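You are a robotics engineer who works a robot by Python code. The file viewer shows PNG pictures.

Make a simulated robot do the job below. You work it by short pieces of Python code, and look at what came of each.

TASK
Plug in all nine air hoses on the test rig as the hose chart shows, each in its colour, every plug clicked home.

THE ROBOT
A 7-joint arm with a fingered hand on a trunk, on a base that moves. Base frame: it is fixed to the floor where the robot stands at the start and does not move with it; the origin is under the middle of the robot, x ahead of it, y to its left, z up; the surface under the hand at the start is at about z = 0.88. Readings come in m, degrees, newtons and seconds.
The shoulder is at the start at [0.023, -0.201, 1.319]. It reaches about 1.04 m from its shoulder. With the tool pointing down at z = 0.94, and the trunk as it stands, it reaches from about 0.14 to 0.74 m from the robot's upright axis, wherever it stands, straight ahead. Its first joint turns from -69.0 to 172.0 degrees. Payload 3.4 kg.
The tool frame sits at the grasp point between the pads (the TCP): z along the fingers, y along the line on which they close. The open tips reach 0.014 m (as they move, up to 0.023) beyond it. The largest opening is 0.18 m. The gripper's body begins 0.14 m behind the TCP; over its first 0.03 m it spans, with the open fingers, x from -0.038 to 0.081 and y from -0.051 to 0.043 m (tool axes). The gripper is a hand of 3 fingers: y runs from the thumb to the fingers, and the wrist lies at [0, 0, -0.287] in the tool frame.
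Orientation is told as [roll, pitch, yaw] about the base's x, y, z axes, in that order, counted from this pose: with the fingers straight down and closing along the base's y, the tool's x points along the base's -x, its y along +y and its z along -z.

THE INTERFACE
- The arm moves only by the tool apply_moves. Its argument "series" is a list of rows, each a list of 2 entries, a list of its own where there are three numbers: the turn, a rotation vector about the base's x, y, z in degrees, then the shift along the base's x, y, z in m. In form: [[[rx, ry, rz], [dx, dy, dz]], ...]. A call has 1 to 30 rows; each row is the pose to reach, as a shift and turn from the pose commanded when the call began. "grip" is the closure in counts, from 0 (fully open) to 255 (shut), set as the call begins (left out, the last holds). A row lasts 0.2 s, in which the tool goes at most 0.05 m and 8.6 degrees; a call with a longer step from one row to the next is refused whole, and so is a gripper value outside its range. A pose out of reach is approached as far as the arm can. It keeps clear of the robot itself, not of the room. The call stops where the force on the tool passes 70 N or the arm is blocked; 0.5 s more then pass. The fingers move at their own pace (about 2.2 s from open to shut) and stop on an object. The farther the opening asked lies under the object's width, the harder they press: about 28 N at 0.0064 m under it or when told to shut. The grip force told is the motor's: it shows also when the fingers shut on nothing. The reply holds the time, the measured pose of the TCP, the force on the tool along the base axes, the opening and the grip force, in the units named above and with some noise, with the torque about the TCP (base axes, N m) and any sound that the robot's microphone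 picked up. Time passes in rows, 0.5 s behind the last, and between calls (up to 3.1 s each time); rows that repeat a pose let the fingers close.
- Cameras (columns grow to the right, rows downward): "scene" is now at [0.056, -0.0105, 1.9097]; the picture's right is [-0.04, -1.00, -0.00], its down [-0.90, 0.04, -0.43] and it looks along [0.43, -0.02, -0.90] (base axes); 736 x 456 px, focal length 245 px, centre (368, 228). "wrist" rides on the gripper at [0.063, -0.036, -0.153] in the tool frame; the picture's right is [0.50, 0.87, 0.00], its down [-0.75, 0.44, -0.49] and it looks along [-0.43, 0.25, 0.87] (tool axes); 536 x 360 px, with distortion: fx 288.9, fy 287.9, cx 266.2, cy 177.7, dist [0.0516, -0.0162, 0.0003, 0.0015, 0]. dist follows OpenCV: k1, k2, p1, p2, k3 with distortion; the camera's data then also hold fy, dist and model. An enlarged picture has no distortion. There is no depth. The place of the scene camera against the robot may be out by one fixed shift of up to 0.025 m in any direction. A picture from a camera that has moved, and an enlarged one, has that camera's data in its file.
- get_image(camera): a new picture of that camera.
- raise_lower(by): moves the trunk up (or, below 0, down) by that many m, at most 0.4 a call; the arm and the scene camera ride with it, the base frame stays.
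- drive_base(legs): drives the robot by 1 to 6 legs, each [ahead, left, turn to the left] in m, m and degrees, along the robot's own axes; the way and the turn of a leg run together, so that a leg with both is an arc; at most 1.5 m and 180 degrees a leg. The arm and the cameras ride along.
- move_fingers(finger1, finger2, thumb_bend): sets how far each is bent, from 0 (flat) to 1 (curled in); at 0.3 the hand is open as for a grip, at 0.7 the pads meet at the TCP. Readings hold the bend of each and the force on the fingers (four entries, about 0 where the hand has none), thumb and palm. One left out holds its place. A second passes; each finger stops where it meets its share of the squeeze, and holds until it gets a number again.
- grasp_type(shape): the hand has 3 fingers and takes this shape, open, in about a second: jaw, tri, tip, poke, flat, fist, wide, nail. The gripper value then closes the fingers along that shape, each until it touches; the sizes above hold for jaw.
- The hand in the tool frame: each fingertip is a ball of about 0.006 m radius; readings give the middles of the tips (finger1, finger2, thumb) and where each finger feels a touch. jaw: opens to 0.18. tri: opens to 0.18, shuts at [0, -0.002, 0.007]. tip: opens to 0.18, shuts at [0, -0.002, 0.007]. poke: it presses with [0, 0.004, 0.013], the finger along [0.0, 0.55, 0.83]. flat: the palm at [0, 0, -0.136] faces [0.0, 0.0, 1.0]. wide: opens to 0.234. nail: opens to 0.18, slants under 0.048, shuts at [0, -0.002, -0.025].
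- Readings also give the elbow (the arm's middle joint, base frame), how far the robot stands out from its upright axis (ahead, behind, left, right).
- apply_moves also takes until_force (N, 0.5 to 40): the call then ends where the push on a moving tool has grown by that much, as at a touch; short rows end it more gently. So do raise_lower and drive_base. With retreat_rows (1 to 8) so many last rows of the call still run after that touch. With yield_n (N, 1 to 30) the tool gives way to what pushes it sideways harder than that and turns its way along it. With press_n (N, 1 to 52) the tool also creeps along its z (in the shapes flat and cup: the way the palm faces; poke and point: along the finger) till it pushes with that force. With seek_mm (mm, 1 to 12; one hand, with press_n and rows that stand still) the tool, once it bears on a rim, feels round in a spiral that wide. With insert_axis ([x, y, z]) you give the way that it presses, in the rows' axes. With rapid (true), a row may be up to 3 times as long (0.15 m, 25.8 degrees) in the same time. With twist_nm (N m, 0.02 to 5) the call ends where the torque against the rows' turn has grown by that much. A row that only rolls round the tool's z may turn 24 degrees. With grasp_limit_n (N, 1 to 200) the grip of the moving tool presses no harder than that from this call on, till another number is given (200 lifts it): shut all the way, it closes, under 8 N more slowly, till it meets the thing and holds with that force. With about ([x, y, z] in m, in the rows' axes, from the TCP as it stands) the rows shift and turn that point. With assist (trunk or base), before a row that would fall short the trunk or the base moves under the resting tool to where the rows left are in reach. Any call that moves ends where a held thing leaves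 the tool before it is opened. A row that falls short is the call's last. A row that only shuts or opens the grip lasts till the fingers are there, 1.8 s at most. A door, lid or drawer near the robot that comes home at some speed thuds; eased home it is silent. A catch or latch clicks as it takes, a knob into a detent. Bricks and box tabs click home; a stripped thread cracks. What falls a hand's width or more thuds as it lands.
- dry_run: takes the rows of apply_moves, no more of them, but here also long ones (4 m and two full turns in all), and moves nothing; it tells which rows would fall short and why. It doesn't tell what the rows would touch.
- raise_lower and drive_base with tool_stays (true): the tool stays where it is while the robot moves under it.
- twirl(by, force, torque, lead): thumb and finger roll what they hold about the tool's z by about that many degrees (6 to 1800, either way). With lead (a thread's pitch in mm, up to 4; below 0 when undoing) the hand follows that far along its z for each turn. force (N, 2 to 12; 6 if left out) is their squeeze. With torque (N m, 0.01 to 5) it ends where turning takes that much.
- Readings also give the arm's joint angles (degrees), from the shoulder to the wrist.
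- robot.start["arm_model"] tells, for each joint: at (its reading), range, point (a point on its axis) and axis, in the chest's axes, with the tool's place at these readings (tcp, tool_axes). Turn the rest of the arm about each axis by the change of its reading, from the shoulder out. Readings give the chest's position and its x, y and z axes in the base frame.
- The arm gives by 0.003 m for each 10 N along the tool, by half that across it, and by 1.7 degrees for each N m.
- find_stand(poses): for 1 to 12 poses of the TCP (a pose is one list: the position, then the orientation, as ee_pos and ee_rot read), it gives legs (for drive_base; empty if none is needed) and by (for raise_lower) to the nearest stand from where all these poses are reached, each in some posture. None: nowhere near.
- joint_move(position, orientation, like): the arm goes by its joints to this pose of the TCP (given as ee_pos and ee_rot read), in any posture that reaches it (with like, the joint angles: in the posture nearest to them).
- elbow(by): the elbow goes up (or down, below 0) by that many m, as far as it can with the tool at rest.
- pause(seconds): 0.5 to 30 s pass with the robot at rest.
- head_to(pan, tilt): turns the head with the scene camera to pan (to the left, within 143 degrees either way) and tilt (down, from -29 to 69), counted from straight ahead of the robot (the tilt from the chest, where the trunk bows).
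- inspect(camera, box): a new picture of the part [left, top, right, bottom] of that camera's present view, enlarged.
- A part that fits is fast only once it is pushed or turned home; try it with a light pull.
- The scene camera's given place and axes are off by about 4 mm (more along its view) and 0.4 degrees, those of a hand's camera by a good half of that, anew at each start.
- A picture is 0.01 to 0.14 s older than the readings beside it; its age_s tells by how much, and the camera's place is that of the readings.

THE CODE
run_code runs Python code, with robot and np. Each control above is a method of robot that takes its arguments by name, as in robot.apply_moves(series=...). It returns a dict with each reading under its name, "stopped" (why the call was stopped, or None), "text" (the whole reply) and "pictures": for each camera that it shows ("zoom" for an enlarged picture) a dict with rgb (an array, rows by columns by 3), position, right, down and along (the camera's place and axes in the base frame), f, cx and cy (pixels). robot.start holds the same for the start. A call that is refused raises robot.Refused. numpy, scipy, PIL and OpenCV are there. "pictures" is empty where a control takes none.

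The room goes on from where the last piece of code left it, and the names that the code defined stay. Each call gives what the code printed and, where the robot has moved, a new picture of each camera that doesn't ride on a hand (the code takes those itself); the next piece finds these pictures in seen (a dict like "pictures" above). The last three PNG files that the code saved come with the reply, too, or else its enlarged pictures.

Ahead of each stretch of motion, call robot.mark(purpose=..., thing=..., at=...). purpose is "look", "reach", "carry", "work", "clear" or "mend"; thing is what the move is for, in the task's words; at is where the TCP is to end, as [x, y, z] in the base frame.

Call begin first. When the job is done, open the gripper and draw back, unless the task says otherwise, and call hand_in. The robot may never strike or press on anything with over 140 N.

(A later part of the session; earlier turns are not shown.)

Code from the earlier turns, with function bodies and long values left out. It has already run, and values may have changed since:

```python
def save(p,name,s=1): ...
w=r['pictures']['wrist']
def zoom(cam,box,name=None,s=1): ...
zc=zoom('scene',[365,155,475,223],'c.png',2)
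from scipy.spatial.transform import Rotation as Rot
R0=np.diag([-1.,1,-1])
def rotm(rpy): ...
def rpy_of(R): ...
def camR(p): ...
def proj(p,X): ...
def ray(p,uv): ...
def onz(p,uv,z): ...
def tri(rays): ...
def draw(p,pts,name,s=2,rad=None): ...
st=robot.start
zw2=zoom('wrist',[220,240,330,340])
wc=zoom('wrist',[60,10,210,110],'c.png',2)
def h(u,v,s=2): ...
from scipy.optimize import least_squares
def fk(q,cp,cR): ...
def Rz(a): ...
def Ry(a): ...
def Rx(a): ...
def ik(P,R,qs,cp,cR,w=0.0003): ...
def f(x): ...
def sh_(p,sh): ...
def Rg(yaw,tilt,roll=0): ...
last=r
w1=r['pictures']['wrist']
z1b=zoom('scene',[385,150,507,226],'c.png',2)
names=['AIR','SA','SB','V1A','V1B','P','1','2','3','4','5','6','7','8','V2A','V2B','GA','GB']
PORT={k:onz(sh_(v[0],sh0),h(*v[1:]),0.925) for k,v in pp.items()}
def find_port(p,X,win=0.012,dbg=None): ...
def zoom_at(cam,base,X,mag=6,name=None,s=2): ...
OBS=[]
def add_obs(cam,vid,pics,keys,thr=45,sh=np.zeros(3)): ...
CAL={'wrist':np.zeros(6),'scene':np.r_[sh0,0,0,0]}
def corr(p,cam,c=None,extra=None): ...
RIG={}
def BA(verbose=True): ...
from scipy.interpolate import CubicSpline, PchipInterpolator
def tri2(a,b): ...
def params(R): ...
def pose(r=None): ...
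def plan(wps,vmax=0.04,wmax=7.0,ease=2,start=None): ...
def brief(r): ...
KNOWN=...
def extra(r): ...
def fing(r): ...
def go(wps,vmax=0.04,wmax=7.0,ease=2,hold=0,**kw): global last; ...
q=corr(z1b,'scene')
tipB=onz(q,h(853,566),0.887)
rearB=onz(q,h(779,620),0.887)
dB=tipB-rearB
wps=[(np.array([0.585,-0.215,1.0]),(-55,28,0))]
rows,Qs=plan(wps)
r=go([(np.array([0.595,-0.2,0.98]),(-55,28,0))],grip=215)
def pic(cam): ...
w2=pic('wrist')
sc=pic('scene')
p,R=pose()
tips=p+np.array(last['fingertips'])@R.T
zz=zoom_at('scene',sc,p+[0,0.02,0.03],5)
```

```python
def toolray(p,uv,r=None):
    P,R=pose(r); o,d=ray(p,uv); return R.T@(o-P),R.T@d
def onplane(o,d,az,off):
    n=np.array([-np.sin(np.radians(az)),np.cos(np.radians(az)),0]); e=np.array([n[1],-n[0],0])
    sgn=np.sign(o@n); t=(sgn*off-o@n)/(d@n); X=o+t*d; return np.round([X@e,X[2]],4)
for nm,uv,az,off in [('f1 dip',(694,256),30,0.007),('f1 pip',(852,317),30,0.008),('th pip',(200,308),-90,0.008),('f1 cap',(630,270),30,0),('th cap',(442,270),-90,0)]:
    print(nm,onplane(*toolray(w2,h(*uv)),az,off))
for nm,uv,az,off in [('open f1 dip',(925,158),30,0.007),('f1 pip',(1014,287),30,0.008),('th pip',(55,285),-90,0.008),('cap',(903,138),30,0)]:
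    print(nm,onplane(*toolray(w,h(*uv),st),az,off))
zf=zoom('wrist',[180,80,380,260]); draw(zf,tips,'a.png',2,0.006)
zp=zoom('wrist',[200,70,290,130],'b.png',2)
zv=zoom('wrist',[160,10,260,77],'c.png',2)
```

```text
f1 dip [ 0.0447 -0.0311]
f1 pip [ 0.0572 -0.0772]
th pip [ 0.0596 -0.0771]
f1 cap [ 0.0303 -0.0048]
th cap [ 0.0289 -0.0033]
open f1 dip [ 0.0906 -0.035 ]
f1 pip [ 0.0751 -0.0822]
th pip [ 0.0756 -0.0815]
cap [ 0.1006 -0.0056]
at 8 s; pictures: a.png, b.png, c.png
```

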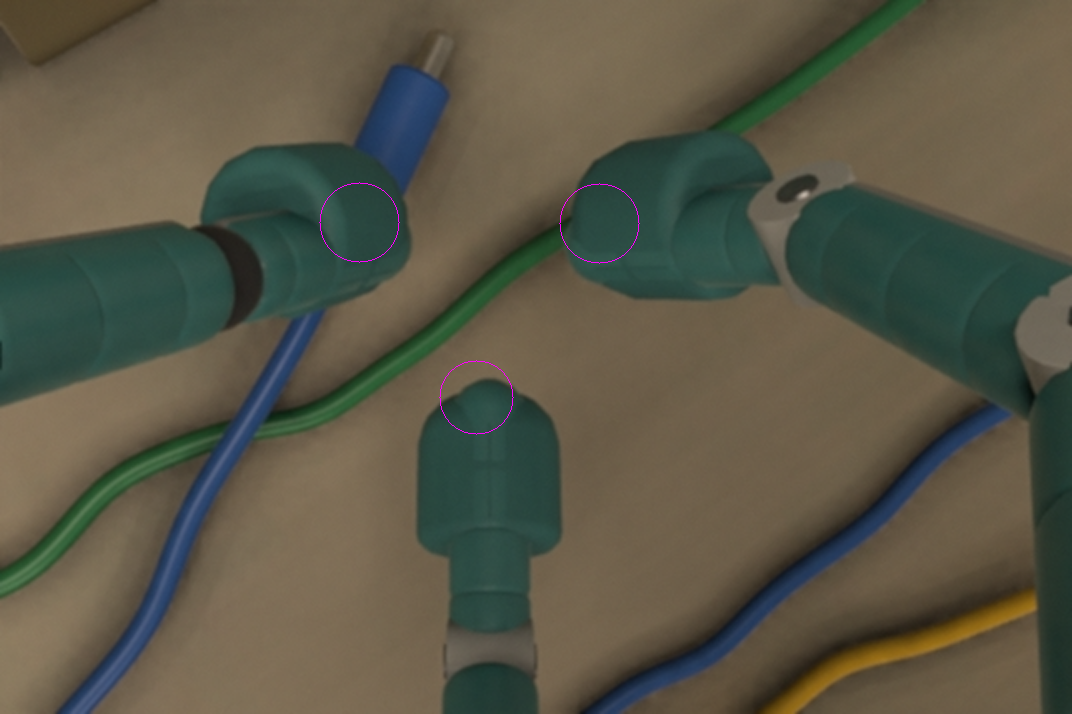

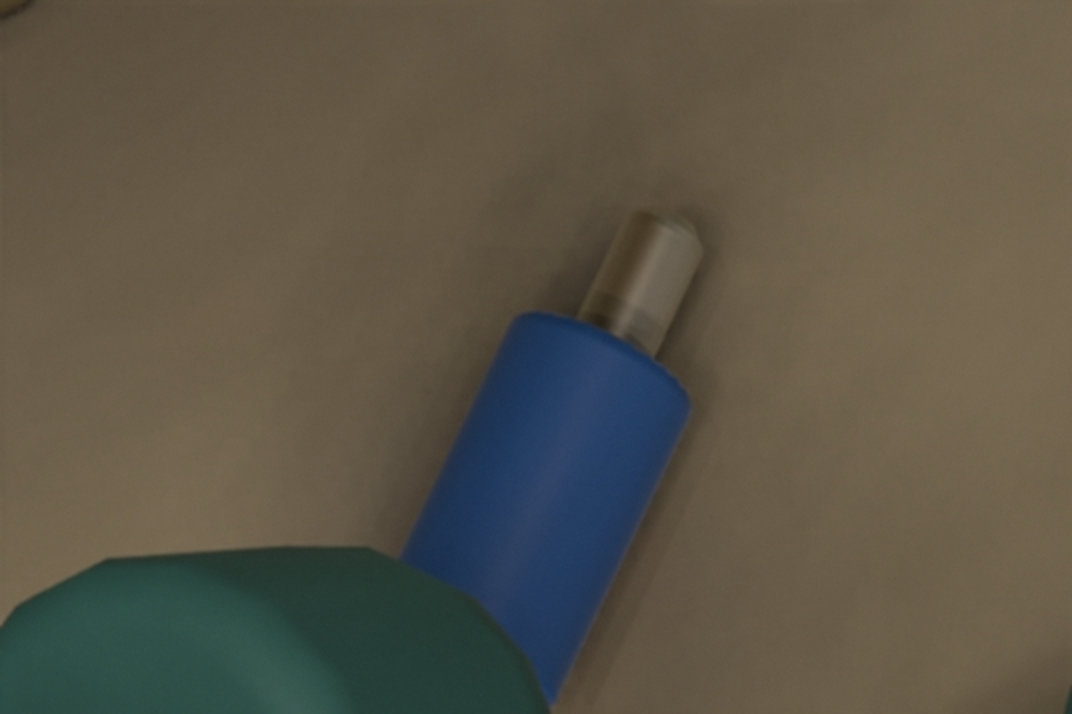

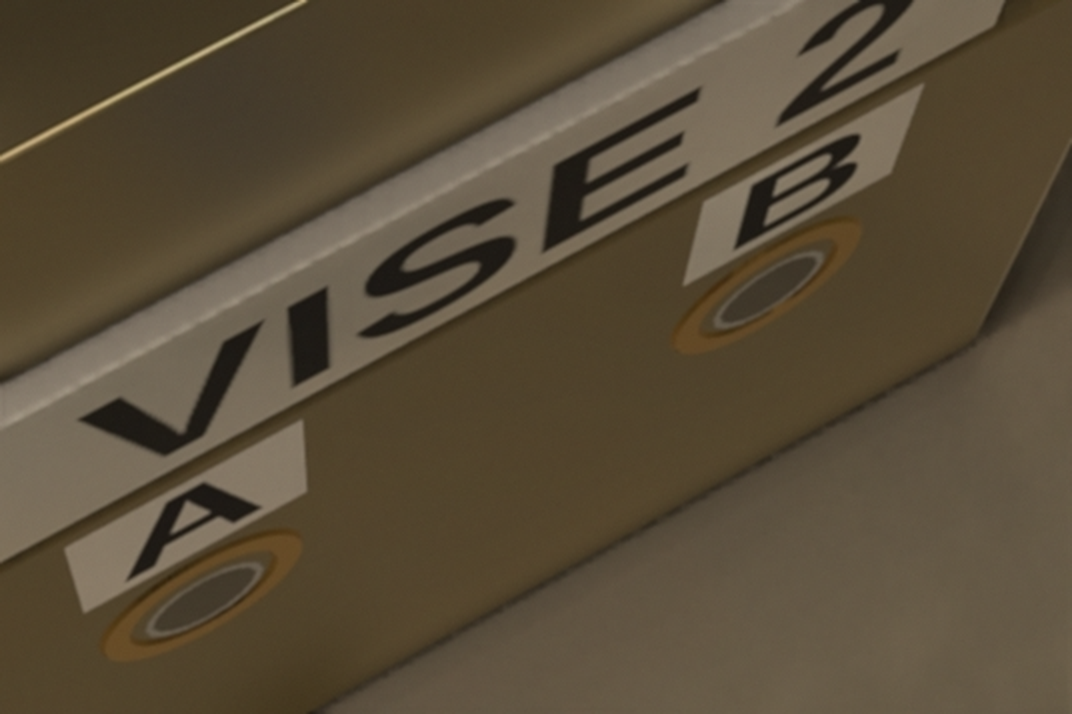

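```python
def strip(p): return {a:b for a,b in p.items() if a!='rgb'}
OBS.append(('V2A','wrist',2,strip(zv),np.array(h(204,598)))); OBS.append(('V2B','wrist',2,strip(zv),np.array(h(769,288))))
for k in('V2A','V2B'): print(proj(corr(zv,'wrist'),PORT[k])*2)
z8=zoom_at('wrist',w2,(PORT['8']+PORT['7'])/2,5,'a.png'); print(proj(corr(z8,'wrist'),np.array([PORT['7'],PORT['8']]))*2)
E=BA(); print(E.round(4))
q=corr(zp,'wrist')
print('tip tri',tri([ray(q,h(677,222)),ray(corr(zc,'scene'),h(600,677)),ray(corr(z1b,'scene'),h(851,568)),ray(corr(wc,'wrist'),h(766,644))]))
for z in (0.884,0.887,0.89):
    a=[onz(q,h(*u),z) for u in [(508,330),(402,556),(688,415),(555,700)]]
    d=(a[0]-a[1])/np.linalg.norm(a[0]-a[1])+(a[2]-a[3])/np.linalg.norm(a[2]-a[3]); d/=np.linalg.norm(d)
    print(z,'dia',np.linalg.norm(np.cross(a[0]-a[2],d)).round(4),'yaw',np.degrees(np.arctan2(d[1],d[0])).round(1),'tip',onz(q,h(677,222),z).round(4))
```

```text
[[123.22259907 521.82176924]]
[[696.38587046 211.24802682]]
[[168.93468312 488.17146931]
 [663.23207    220.43153337]]
x0,yaw,z [0.6633 3.792  0.9235] sd [0.0022 0.146  0.0034 0.0025] rms 0.27
wrist [-0.001  -0.0014 -0.0017 -0.0572 -0.0427  0.1144] scene [-0.0028 -0.0019 -0.0073  0.0949 -0.2471 -0.0533]
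s [ 0.4345  0.3512  0.3071  0.2358  0.1917  0.1193  0.0852  0.051   0.0168
 -0.0174 -0.0515 -0.0856 -0.1196 -0.1539 -0.2312 -0.2757 -0.3619 -0.4063] [-0.0833 -0.044  -0.0713 -0.0441 -0.0723 -0.0341 -0.0343 -0.0341 -0.0342
 -0.0341 -0.0341 -0.034  -0.0343 -0.0773 -0.0445 -0.0863 -0.0443]
[[-0.     -0.0001  0.0001 -0.0055 -0.0263 -0.0017]
 [-0.     -0.     -0.0001  0.0281  0.0008 -0.0013]
 [ 0.      0.      0.0001  0.0137 -0.003  -0.0146]
 [-0.      0.     -0.0001 -0.0066 -0.0103  0.0153]
 [ 0.0022  0.      0.     -0.019   0.0095  0.0014]]
tip tri (array([ 0.64173434, -0.24103093,  0.886161  ]), [np.float64(0.0011548834330564245), np.float64(0.0009337704047098027), np.float64(0.0007284989595256786), np.float64(0.0012709531539925425)])
0.884 dia 0.0149 yaw -53.5 tip [ 0.6413 -0.2426  0.884 ]
0.887 dia 0.0148 yaw -53.5 tip [ 0.641  -0.2418  0.887 ]
0.89 dia 0.0146 yaw -53.5 tip [ 0.6407 -0.2409  0.89  ]
at 8 s; pictures: a.png
```

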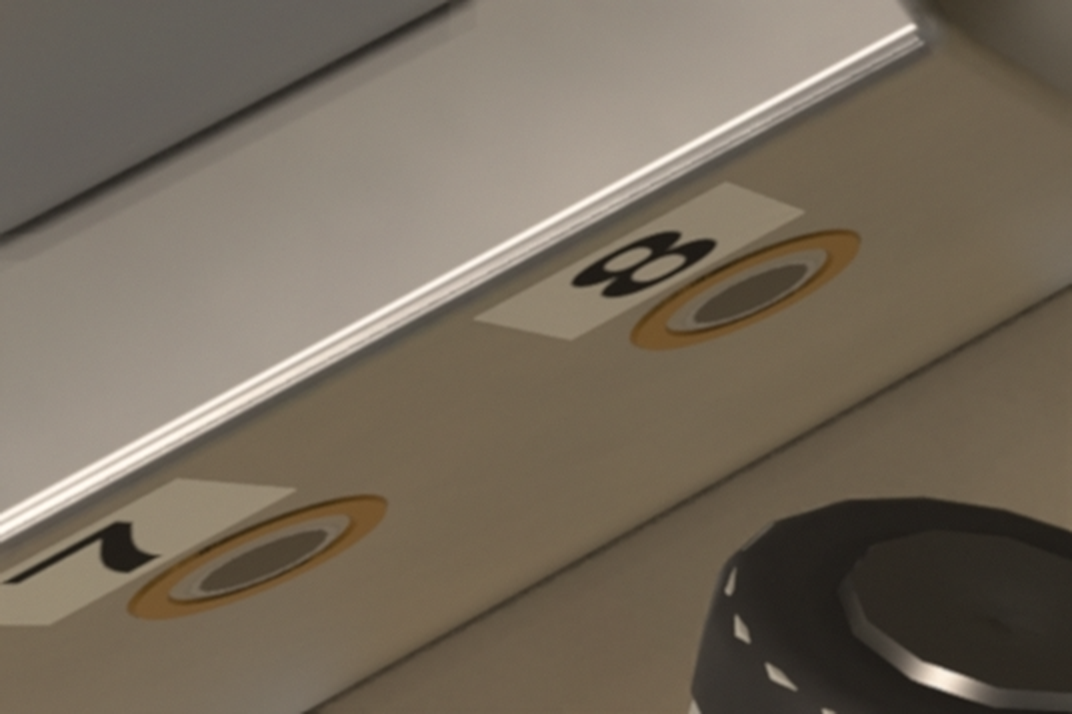

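```python
OBS.append(('7','wrist',2,strip(z8),np.array(h(259,557)))); OBS.append(('8','wrist',2,strip(z8),np.array(h(747,290))))
def BA(verbose=True,sp=0.0004,sr=0.05):
    views=sorted({(o[1],o[2]) for o in OBS},key=str); nv=len(views)
    vi=np.array([views.index((o[1],o[2])) for o in OBS]); ki=np.array([names.index(o[0]) for o in OBS]); isw=np.array([o[1]=='wrist' for o in OBS])
    Ms=np.array([camR(o[3]) for o in OBS]); Os=np.array([o[3]['position'] for o in OBS]); fs=np.array([o[3]['f'] for o in OBS])
    xy=np.array([(o[4]-[o[3]['cx'],o[3]['cy']])/o[3]['f'] for o in OBS]); sg=np.where(isw,1.0,0.4)/fs
    def unpack(x):
        x0,yaw,z=x[:3]; n=np.array([np.cos(np.radians(yaw)),np.sin(np.radians(yaw)),0]); e=np.array([-n[1],n[0],0])
        return n*x0+np.outer(x[3:21],e)+[0,0,z],x[21:27],x[27:33],x[33:].reshape(nv,6)
    def f(x):
        P,cw,cs,E=unpack(x)
        O=Os+np.where(isw[:,None],np.einsum('nji,j->ni',Ms,cw[:3]),cs[:3])+E[vi,:3]
        c=np.einsum('nij,nj->ni',Ms,P[ki]-O)
        c=Rot.from_rotvec(np.radians(np.where(isw[:,None],cw[3:],cs[3:])+E[vi,3:])).apply(c)
        return np.r_[((c[:,:2]/c[:,2:]-xy)/sg[:,None]).ravel(),cw[:3]/0.0025,cw[3:]/0.25,cs[:3]/0.015,cs[3:]/0.4,(E[:,:3]/sp).ravel(),(E[:,3:]/sr).ravel()]
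    n=np.array([np.cos(np.radians(3.8)),np.sin(np.radians(3.8)),0]); e=np.array([-n[1],n[0],0])
    x=np.r_[PORT['4']@n,3.8,PORT['4'][2],[PORT[k]@e for k in names],CAL['wrist'],CAL['scene'],np.zeros(6*nv)]
    s=least_squares(f,x,x_scale='jac',method='lm'); P,cw,cs,E=unpack(s.x)
    cov=np.linalg.inv(s.jac.T@s.jac); PORT.update(dict(zip(names,P))); CAL.update(wrist=cw.copy(),scene=cs.copy()); RIG['yaw']=s.x[1]
    if verbose:
        print('x0,yaw,z',s.x[:3].round(4),'sd',np.sqrt(np.diag(cov)[:4]).round(4),'rms',np.sqrt(np.mean(s.fun[:2*len(OBS)]**2)).round(2),'max',np.abs(s.fun[:2*len(OBS)]).max().round(1))
        print('wrist',cw.round(4),'scene',cs.round(4)); print('s',s.x[3:21].round(4))
    return dict(zip(views,E))
E=BA(); print({k:(v*[1e3,1e3,1e3,1,1,1]).round(2).tolist() for k,v in E.items()})
q=corr(zp,'wrist')
print('tip tri',tri([ray(q,h(677,222)),ray(corr(zc,'scene'),h(600,677)),ray(corr(z1b,'scene'),h(851,568)),ray(corr(wc,'wrist'),h(766,644))]))
draw(corr(zf,'wrist'),tips,'a.png',2,0.006); draw(corr(zw2,'wrist'),np.array(st['ee_pos'])+np.array(st['fingertips'])@rotm(st['ee_rot']).T,'b.png',2,0.006)
P_,R_=pose(); print(R_.T@(w2['position']-P_), (camR(w2)@R_).round(3)); P_,R_=pose(st); print(R_.T@(w['position']-P_),(camR(w)@R_).round(3))
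```

```text
x0,yaw,z [0.662  3.641  0.9245] sd [0.0009 0.1548 0.0026 0.0026] rms 0.26 max 1.1
wrist [-0.0015 -0.002  -0.0014 -0.0604 -0.1086 -0.0093] scene [-0.0028 -0.003  -0.0088  0.0961 -0.228  -0.1787]
s [ 0.4349  0.3517  0.3077  0.2365  0.1924  0.1203  0.0862  0.0521  0.018
 -0.0161 -0.0501 -0.0841 -0.1181 -0.1522 -0.2295 -0.2737 -0.3596 -0.4038]
{('scene', 0): [-0.0, -0.0, 0.02, -0.0, -0.01, -0.0], ('scene', 1): [0.0, 0.0, -0.02, 0.0, 0.0, -0.0], ('wrist', 0): [-0.09, 0.15, 0.0, 0.0, -0.02, -0.02], ('wrist', 1): [0.03, -0.16, 0.12, 0.0, 0.02, 0.01], ('wrist', 2): [0.07, 0.01, -0.12, -0.01, -0.0, 0.01]}
tip tri (array([ 0.64225464, -0.24216317,  0.88268768]), [np.float64(0.0010371361612890205), np.float64(0.0007304288493006525), np.float64(0.0004145251646968964), np.float64(0.0010130459765477977)])
[ 0.06214437 -0.03612657 -0.15322036] [[ 0.502  0.865  0.   ]
 [-0.753  0.437 -0.491]
 [-0.425  0.246  0.871]]
[ 0.06406518 -0.03702255 -0.15226485] [[ 0.499  0.867 -0.001]
 [-0.755  0.434 -0.491]
 [-0.425  0.246  0.871]]
at 8 s; pictures: a.png, b.png
```

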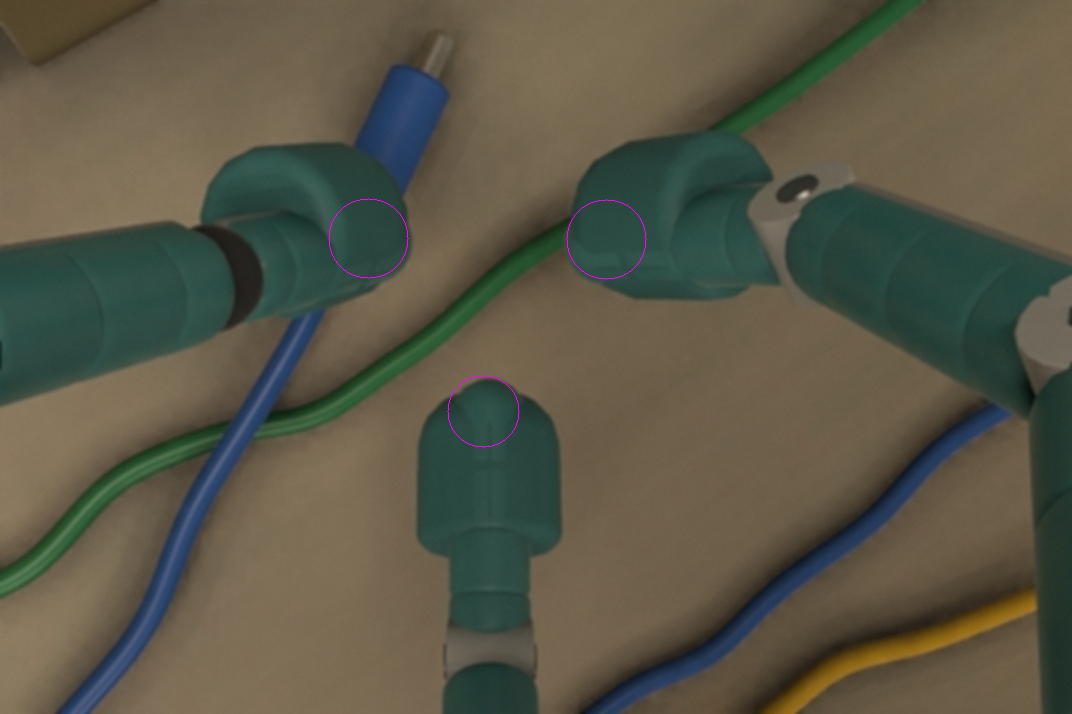

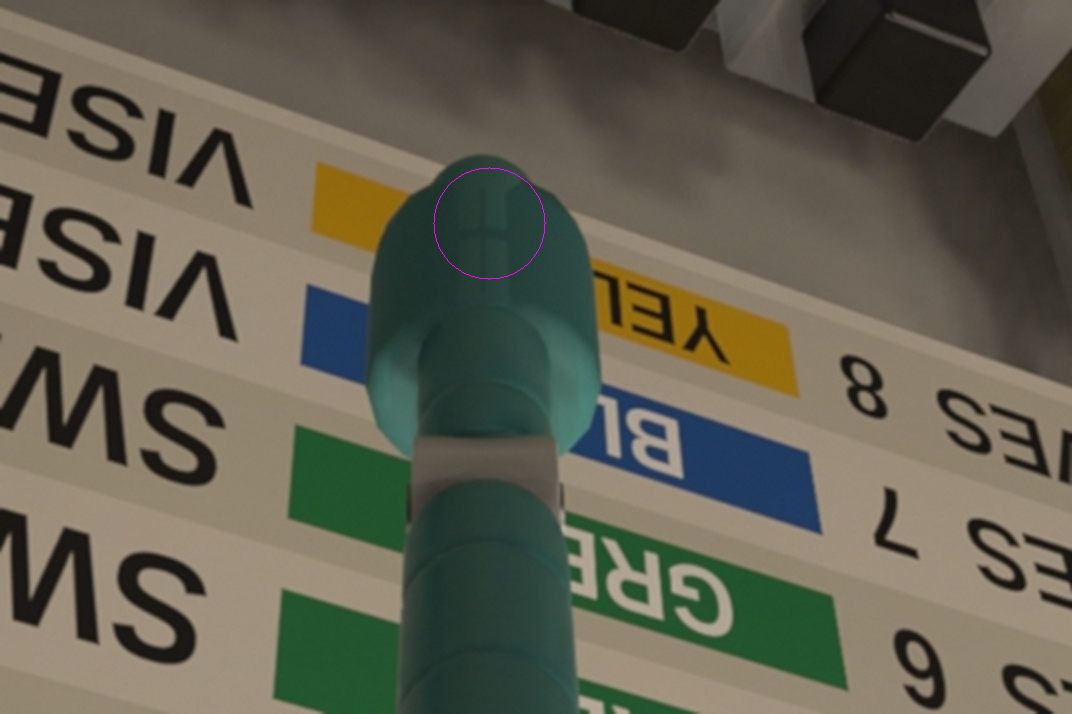

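```python
P_,R_=np.array([0.4754,0.1062,1.2402]),rotm([0.1,0,0]); print(R_.T@(w1['position']-P_))
for i in range(3):
    r=robot.get_image(camera='wrist'); print([k for k in r.keys()], r['pictures']['wrist']['position'], r['pictures']['wrist']['along'])
print(w2['position'],w2['along'],w2['right'],w2['down'],last['ee_pos'],last['ee_rot'])
print(seen['scene']['position'],seen['scene']['along'],z1b['position'],z1b['along'])
```

```text
[ 0.0649     -0.03563553 -0.15156243]
['stopped', 'text', 'taken', 'pictures'] [ 0.6125 -0.1662  1.1445] [-0.181  -0.1712 -0.9685]
['stopped', 'text', 'taken', 'pictures'] [ 0.6125 -0.1662  1.1445] [-0.181  -0.1712 -0.9685]
['stopped', 'text', 'taken', 'pictures'] [ 0.6125 -0.1662  1.1445] [-0.181  -0.1712 -0.9685]
[ 0.6125 -0.1662  1.1445] [-0.181  -0.1712 -0.9685] [-0.4576 -0.8569  0.237 ] [-0.8705  0.4861  0.0768] [0.5929, -0.2013, 0.9801] [0.0, 28.2, 124.8]
[0.0216 0.2153 1.9071] [ 0.4273 -0.0147 -0.904 ] [0.0216 0.2193 1.9097] [ 0.4271 -0.0162 -0.9041]
at 8 s; pictures: none, as the robot has not moved
```

```python
PAIRS=[(st,w),(dict(ee_pos=[0.4754,0.1062,1.2402],ee_rot=[0.1,0,0]),w1),(last,w2)]
PAIRS=[(np.array(a['ee_pos']),rotm(a['ee_rot']),np.array(b['position']),camR(b)) for a,b in PAIRS]
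CT=np.array([0.063,-0.036,-0.153])
def camtool():
    Mt=Rot.from_matrix([M@R for P,R,o,M in PAIRS]).mean().as_matrix()
    c=np.mean([(M.T@Mt).T@(o-P) for P,R,o,M in PAIRS],axis=0); return c,Mt
print(camtool())
def tool_from(p):
    Mt=camtool()[1]; R=camR(p).T@Mt; return np.array(p['position'])-R@CT,R
print(tool_from(w2)[0],params(tool_from(w2)[1]))
ZT=0.878; TILT=32
def dirv(yaw): return np.array([np.cos(np.radians(yaw)),np.sin(np.radians(yaw)),0])
def grasp_pose(tip,yaw,back=0.0295,gap=0.0015,hz=0.0100,tilt=None,roll=0):
    tilt=TILT if tilt is None else tilt
    R=Rg(yaw,tilt,roll); M=np.array(tip)-back*dirv(yaw)+dirv(yaw-90)*(0.0135+gap); M[2]=ZT+hz
    return M-R@np.array([0,0.0035,0.007]),(yaw,tilt,roll)
def hand_pts(rf=0.007,rt=0.031):
    out={}
    for nm,az,r in(('f1',30,rf),('f2',150,rf),('th',-90,rt)):
        e=np.array([np.cos(np.radians(az)),np.sin(np.radians(az)),0])
        out[nm+'tip']=(e*r+[0,0,0.007],0.0065); out[nm+'dip']=(e*(0.0447+(r-0.02)*0.7)+[0,0,-0.031],0.0075); out[nm+'pip']=(e*(0.058+(r-0.02)*0.32)+[0,0,-0.077],0.009)
    out['cam']=(np.array([0.063,-0.036,-0.16]),0.025); return out
def clear_face(P,a,**k):
    R=Rg(*a); n=dirv(RIG['yaw']); d0=PORT['4']@n
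    for nm,(x,rad) in hand_pts(**k).items():
        X=P+R@x; print(nm,X.round(3),'clear',round((d0-X@n-rad)*1000,1))
tipB=onz(corr(zp,'wrist'),h(677,222),ZT+0.0075); print(tipB)
G,a=grasp_pose(tipB,-53.5); print(G,a); clear_face(G,a)
```

```text
(array([ 0.06370259, -0.03626421, -0.15234832]), array([[ 4.99605664e-01,  8.66252551e-01, -8.36061851e-04],
       [-7.54982829e-01,  4.34957934e-01, -4.90726527e-01],
       [-4.24729454e-01,  2.45800965e-01,  8.71313248e-01]]))
[ 0.59243813 -0.20052312  0.97989913] [-5.50408024e+01  2.81500223e+01 -3.78748404e-02]
[ 0.64168771 -0.24236528  0.8855    ]
[ 0.61268963 -0.22251011  0.89393634] (-53.5, 32, 0)
f1tip [ 0.615 -0.232  0.891] clear 56.3
f1dip [ 0.604 -0.241  0.937] clear 66.8
f1pip [ 0.59  -0.238  0.984] clear 78.9
f2tip [ 0.609 -0.223  0.885] clear 61.9
f2dip [ 0.573 -0.199  0.904] clear 95.2
f2pip [ 0.543 -0.174  0.935] clear 121.9
thtip [ 0.64  -0.207  0.888] clear 30.1
thdip [ 0.645 -0.178  0.92 ] clear 22.0
thpip [ 0.638 -0.153  0.959] clear 26.1
cam [ 0.623 -0.176  1.063] clear 26.4
at 8 s; pictures: none, as the robot has not moved
```

```python
CUR={}
def wpic():
    p=pic('wrist'); CUR['w']=p; CUR['t']=last['t']
    PAIRS.append((np.array(last['ee_pos']),rotm(last['ee_rot']),np.array(p['position']),camR(p))); return p
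def pose(r=None):
    if r is not None: return np.array(r['ee_pos']),rotm(r['ee_rot'])
    p=pic('wrist'); return tool_from(p)
last=robot.move_fingers(finger1=0.7,finger2=0.7,thumb_bend=0.595); brief(last); fing(last); extra(last)
r=go([(G+[0,0,0.022],a)],vmax=0.025); fing(r)
w3=wpic(); P_,R_=tool_from(w3); print(P_.round(4),params(R_).round(2),G+[0,0,0.022])
tips=P_+np.array(last['fingertips'])@R_.T
zg=zoom('wrist',[200,90,335,180]); draw(corr(zg,'wrist'),list(tips),'a.png',2,0.006)
save(w3,'b.png',2)
```

```text
t 8.6 pos [ 0.5931 -0.2011  0.9802] ytr [-55.2  28.2   0. ] F [-0.1, 0.5, 0.1] T [-0.01, -0.01, -0.01] stop None q [98, 56, -108, 87, -114, 78, 1] elb [0.23, -0.28, 1.34]
  bend [0.7, 0.7, 0.59] ff [0.1, 0.1, 0.0, 0.0, 0.0, 0.1] tips [[6.1, 3.4, 8.0], [-6.3, 3.5, 8.5], [0.2, -30.9, 7.2]] w 0.0202 gf 0.1
  >> mean force: [0.06, -0.24, 0.27]
t 10.1 pos [ 0.6131 -0.2221  0.9153] ytr [-53.6  31.8   0.2] F [-0.1, -0.4, 0.4] T [-0.01, 0.03, 0.01] stop None q [91, 54, -109, 82, -121, 70, 2] elb [0.24, -0.26, 1.31]
  >> joints allow a turn about the tool's z of: [180.0, -180.0]
  bend [0.7, 0.7, 0.59] ff [0.0, 0.1, 0.1, 0.1, 0.0, 0.1] tips [[6.1, 3.4, 8.0], [-6.3, 3.5, 8.5], [0.2, -30.9, 7.2]] w 0.0201 gf 0.0
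[ 0.614  -0.2202  0.9155] [-53.61  31.69   0.12] [ 0.61268963 -0.22251011  0.91593634]
at 10 s; pictures: scene, a.png, b.png
```

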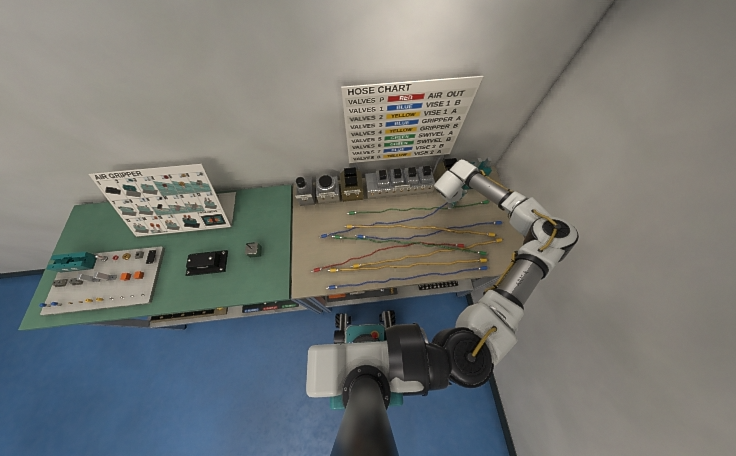

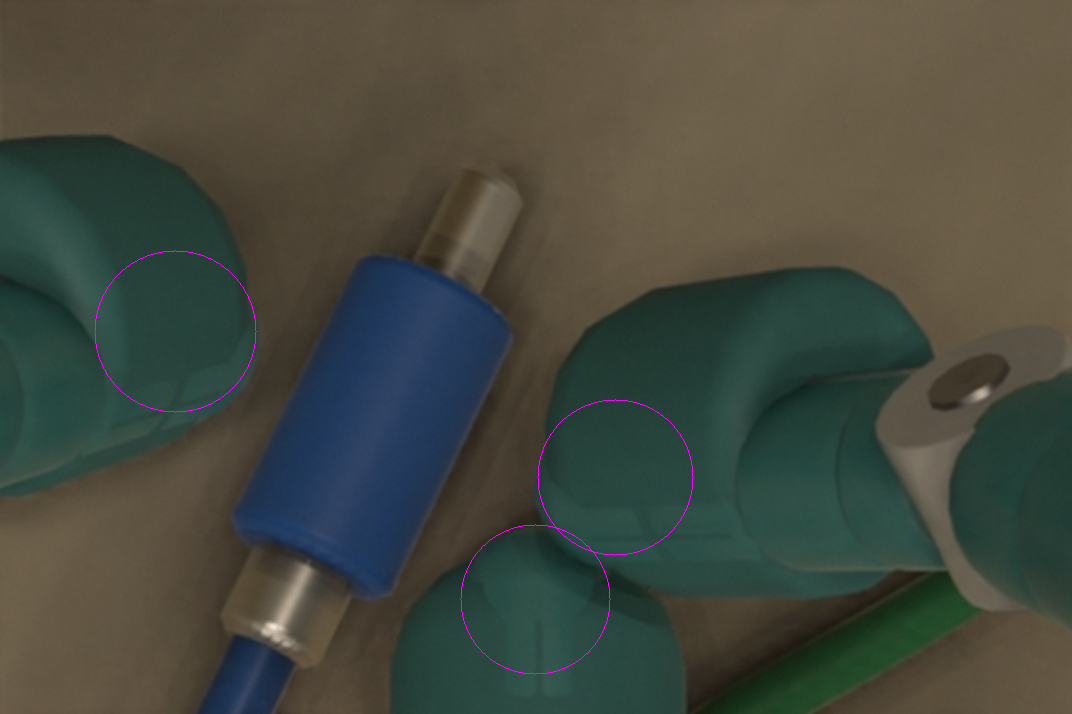

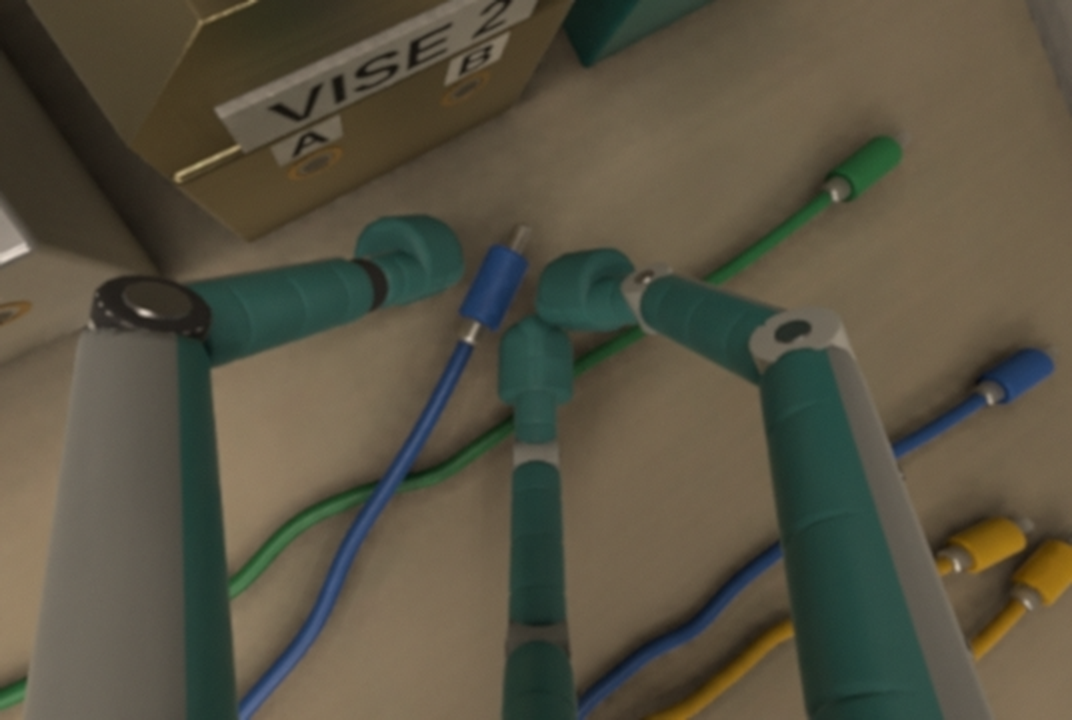

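```python
zv3=zoom_at('wrist',w3,(PORT['V2A']+PORT['V2B'])/2,4.5,'a.png')
def cam_from_ee(p,r):
    P,R=np.array(r['ee_pos']),rotm(r['ee_rot']); Mt=camtool()[1]; q=dict(p); q['position']=P+R@CT; q['right'],q['down'],q['along']=Mt@R.T; return q
X=np.array([PORT['V2A'],PORT['V2B']])
print(proj(corr(zv3,'wrist'),X)*2+.5); print(proj(corr(cam_from_ee(zv3,last),'wrist'),X)*2+.5)
for P,R,o,M in PAIRS: print(((o-R@CT-P)*1000).round(2), Rot.from_matrix(M.T@camtool()[1]@R.T).as_rotvec(degrees=True).round(2))
for q in (corr(zg,'wrist'),corr(cam_from_ee(zg,last),'wrist')):
  z=ZT+0.0075
  a_=[onz(q,h(*u),z) for u in [(355,268),(236,515),(512,340),(390,590)]]
  d=(a_[0]-a_[1])/np.linalg.norm(a_[0]-a_[1])+(a_[2]-a_[3])/np.linalg.norm(a_[2]-a_[3]); d/=np.linalg.norm(d)
  print(z,'dia',np.linalg.norm(np.cross(a_[0]-a_[2],d)).round(4),'yaw',np.degrees(np.arctan2(d[1],d[0])).round(1),'tip',onz(q,h(497,180),z).round(4),'len',np.linalg.norm(a_[0]-a_[1]),np.linalg.norm(a_[2]-a_[3]),'tip-front',(onz(q,h(497,180),z)-(a_[0]+a_[2])/2)@d)
```

```text
[[217.85413063 574.94684625]
 [890.11216366 239.40447123]]
[[178.01472883 572.07496364]
 [855.75781083 235.72274111]]
[-1.06 -1.02 -0.74] [ 0.    0.02 -0.06]
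[-1.9   0.37 -1.44] [ 0.01  0.11 -0.11]
[-0.39  0.78 -0.21] [-0.    0.03  0.16]
[1.19 1.73 0.26] [ 0.06  0.1  -0.02]
0.8855 dia 0.015 yaw -53.6 tip [ 0.6425 -0.2403  0.8855] len 0.023646998932791225 0.024458607017306597 tip-front 0.01235924167647437
0.8855 dia 0.015 yaw -53.6 tip [ 0.6417 -0.2422  0.8855] len 0.023629237741345285 0.024438929865303667 tip-front 0.012353996428869668
at 10 s; pictures: a.png
```

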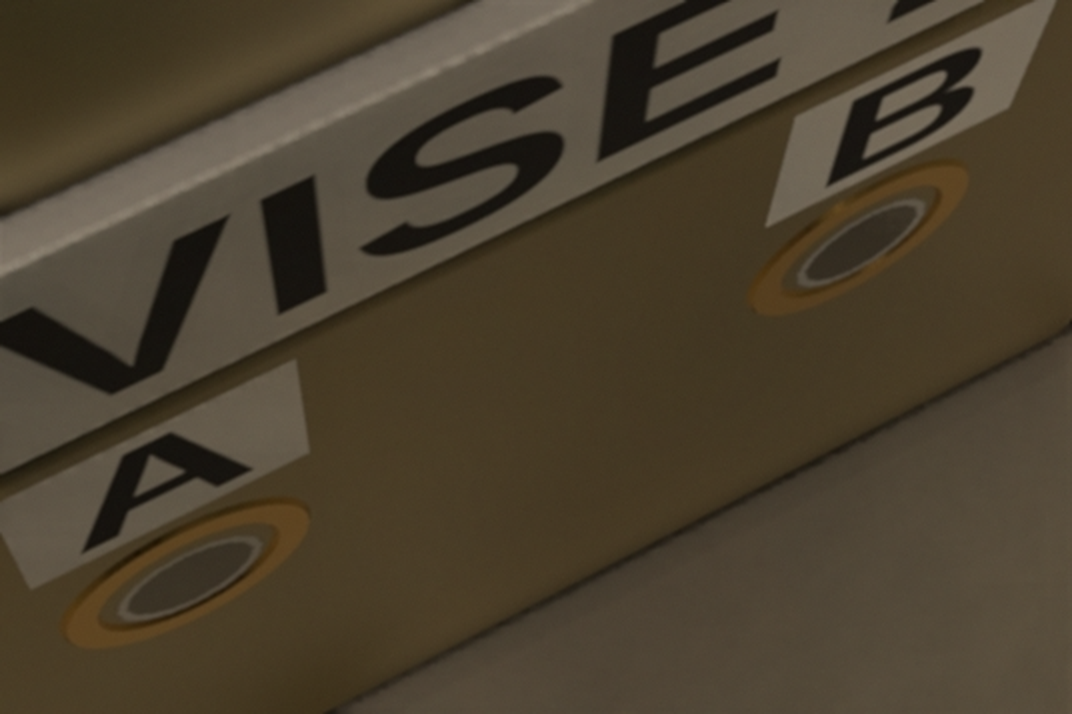

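```python
MT=camtool()[1]
def cam_from_ee(p,r):
    P,R=np.array(r['ee_pos']),rotm(r['ee_rot']); q=dict(p); q['position']=P+R@CT; q['right'],q['down'],q['along']=MT@R.T; return q
def pose(r=None):
    r=last if r is None else r
    return np.array(r['ee_pos']),rotm(r['ee_rot'])
EE={0:st,1:dict(ee_pos=[0.4754,0.1062,1.2402],ee_rot=[0.1,0,0]),2:dict(ee_pos=[0.593,-0.2012,0.98015],ee_rot=[0.0,28.2,124.8])}
OBS=[(k,c,v,(cam_from_ee(p,EE[v]) if c=='wrist' else p),uv) for k,c,v,p,uv in OBS]
OBS+=[('V2A','wrist',3,strip(cam_from_ee(zv3,last)),np.array(h(188,575))),('V2B','wrist',3,strip(cam_from_ee(zv3,last)),np.array(h(860,240)))]
E=BA(sp=0.0005,sr=0.07); print({k:(v*[1e3,1e3,1e3,1,1,1]).round(2).tolist() for k,v in E.items()})
def W_(p,r=None): return corr(cam_from_ee(p,last if r is None else r),'wrist')
tipB=onz(W_(zg),h(497,180),ZT+0.0075); print(tipB, tri([ray(W_(zg),h(497,180)),ray(W_(zp,EE[2]),h(677,222)),ray(W_(wc,st),h(766,644))]))
G,a=grasp_pose(tipB,-53.6,back=0.030); print(G)
P_,R_=pose(); draw(W_(zg),list(P_+np.array(last['fingertips'])@R_.T),'a.png',2,0.006)
r=go([(G+[0,0,0.010],a),(G+[0,0,-0.005],a)],vmax=0.003,ease=0,until_force=2.5); fing(r)
P_,R_=pose(); print('tips',(P_+np.array(last['fingertips'])@R_.T).round(4))
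zg4=zoom('wrist',[200,90,335,180],'b.png',2); r4=last
```

```text
x0,yaw,z [0.6634 3.4945 0.9239] sd [0.001  0.1759 0.0025 0.0029] rms 0.29 max 1.2
wrist [-0.002  -0.0021 -0.0008 -0.2166 -0.0789 -0.1927] scene [-0.0023 -0.0034 -0.0086  0.0719 -0.2156 -0.3001]
s [ 0.4366  0.3532  0.3091  0.2378  0.1937  0.1214  0.0873  0.0531  0.0191
 -0.015  -0.0491 -0.0831 -0.1171 -0.1513 -0.2286 -0.2727 -0.3588 -0.403 ]
{('scene', 0): [0.03, -0.03, -0.08, 0.01, -0.01, -0.0], ('scene', 1): [-0.03, 0.03, 0.07, -0.01, 0.01, -0.01], ('wrist', 0): [0.11, -0.18, 0.1, 0.02, 0.04, -0.04], ('wrist', 1): [-0.13, 0.12, -0.17, -0.01, -0.02, -0.06], ('wrist', 2): [-0.32, 0.28, -0.31, 0.0, -0.02, 0.1], ('wrist', 3): [0.35, -0.21, 0.39, -0.02, -0.0, -0.02]}
[ 0.64228811 -0.24204784  0.8855    ] (array([ 0.64230774, -0.24203838,  0.88611254]), [np.float64(0.000192104573970969), np.float64(0.0010541129510555102), np.float64(0.0008630147111598898)])
[ 0.61302802 -0.22173964  0.89393634]
t 12.5 pos [ 0.6124 -0.2217  0.8967] ytr [-53.7  32.1  -0.1] F [-0.6, -0.8, 2.2] T [-0.03, 0.02, 0.02] stop stopped in row 9: the force on the tool changed by as much as was asked; the commanded pose now lies on the row's line, as far along as the tool got q [89, 52, -109, 80, -122, 68, 4] elb [0.24, -0.26, 1.3]
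  >> touch: [-, [-0.0064, -0.0008, 0.0136], -]
  >> joints allow a turn about the tool's z of: [180.0, -180.0]
  >> stopped in row 9: the force on the tool changed by as much as was asked; the commanded pose now lies on the row's line, as far along as the tool got
  bend [0.7, 0.7, 0.59] ff [0.1, 1.7, 0.1, 0.0, 0.0, 0.0] tips [[6.1, 3.4, 8.0], [-6.0, 2.4, 7.2], [0.2, -30.9, 7.2]] w 0.0201 gf 1.3
tips [[ 0.6152 -0.2313  0.8932]
 [ 0.6097 -0.2221  0.8874]
 [ 0.6396 -0.2066  0.8907]]
at 12 s; pictures: scene, a.png, b.png
```

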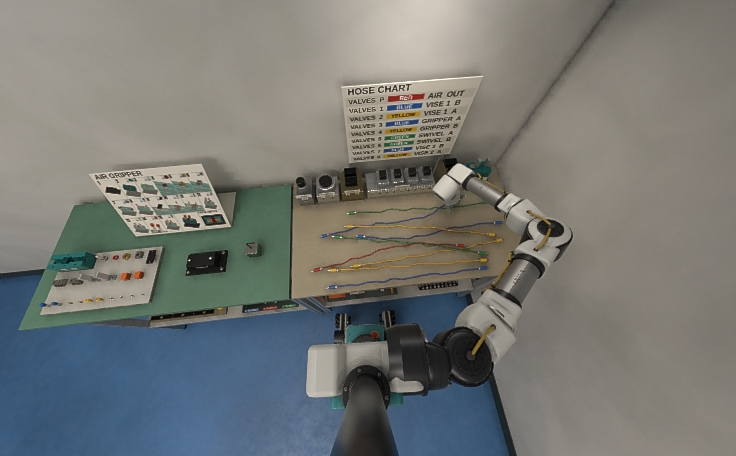

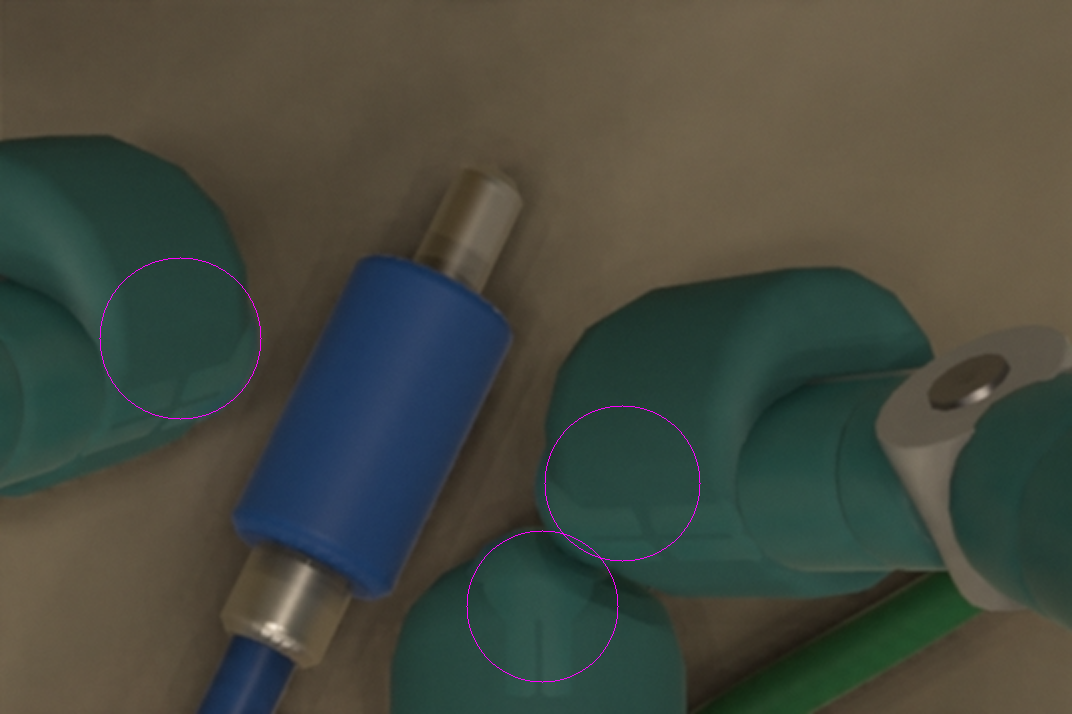

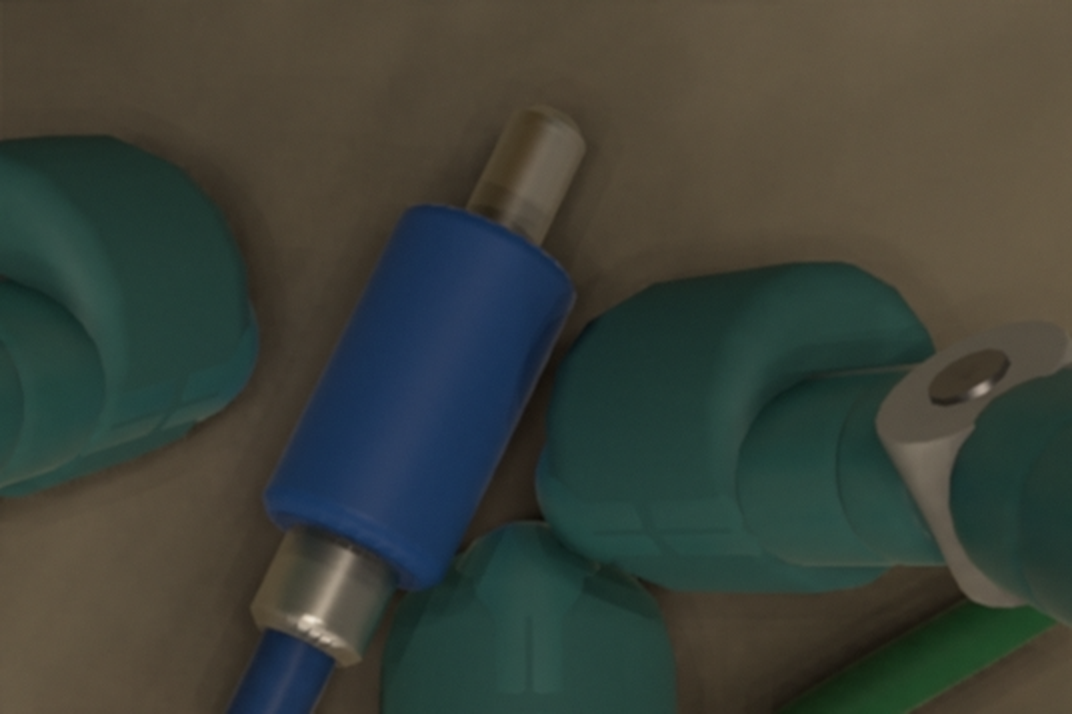

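```python
ZT=0.881
P_,R_=pose()
r=go([(P_+[0,0,0.0018],a)],ease=0); fing(r)
last=robot.move_fingers(thumb_bend=0.70); brief(last); fing(last); extra(last)
zg5=zoom('wrist',[200,90,335,180],'a.png',2); r5=last
```

```text
t 13.3 pos [ 0.6117 -0.2209  0.8972] ytr [-53.7  32.1  -0.1] F [-0.1, -0.1, 0.0] T [-0.03, -0.04, 0.01] stop None q [89, 53, -109, 81, -122, 69, 4] elb [0.24, -0.26, 1.3]
  >> joints allow a turn about the tool's z of: [180.0, -180.0]
  bend [0.7, 0.69, 0.59] ff [0.0, 0.0, 0.0, 0.1, 0.0, 0.0] tips [[6.1, 3.4, 8.0], [-5.6, 6.1, 8.1], [0.2, -30.9, 7.2]] w 0.0201 gf 0.0
t 14.5 pos [ 0.6119 -0.2208  0.8977] ytr [-53.7  32.1  -0.1] F [-0.5, 0.7, 2.3] T [0.0, 0.0, -0.03] stop None q [89, 53, -109, 81, -122, 69, 4] elb [0.25, -0.26, 1.3]
  bend [0.68, 0.69, 0.69] ff [7.4, 8.6, 0.0, 0.1, 16.1, 0.1] tips [[6.1, 8.7, 8.0], [-4.0, 8.7, 7.5], [0.1, -13.8, 9.5]] w 0.0071 gf 16.2
  >> mean force: [0.12, 0.06, 0.94]
  >> touch: [[0.0071, 0.005, 0.0134], [-0.0048, 0.0051, 0.0087], [0.0003, -0.0098, 0.0114]]
at 15 s; pictures: scene, a.png
```

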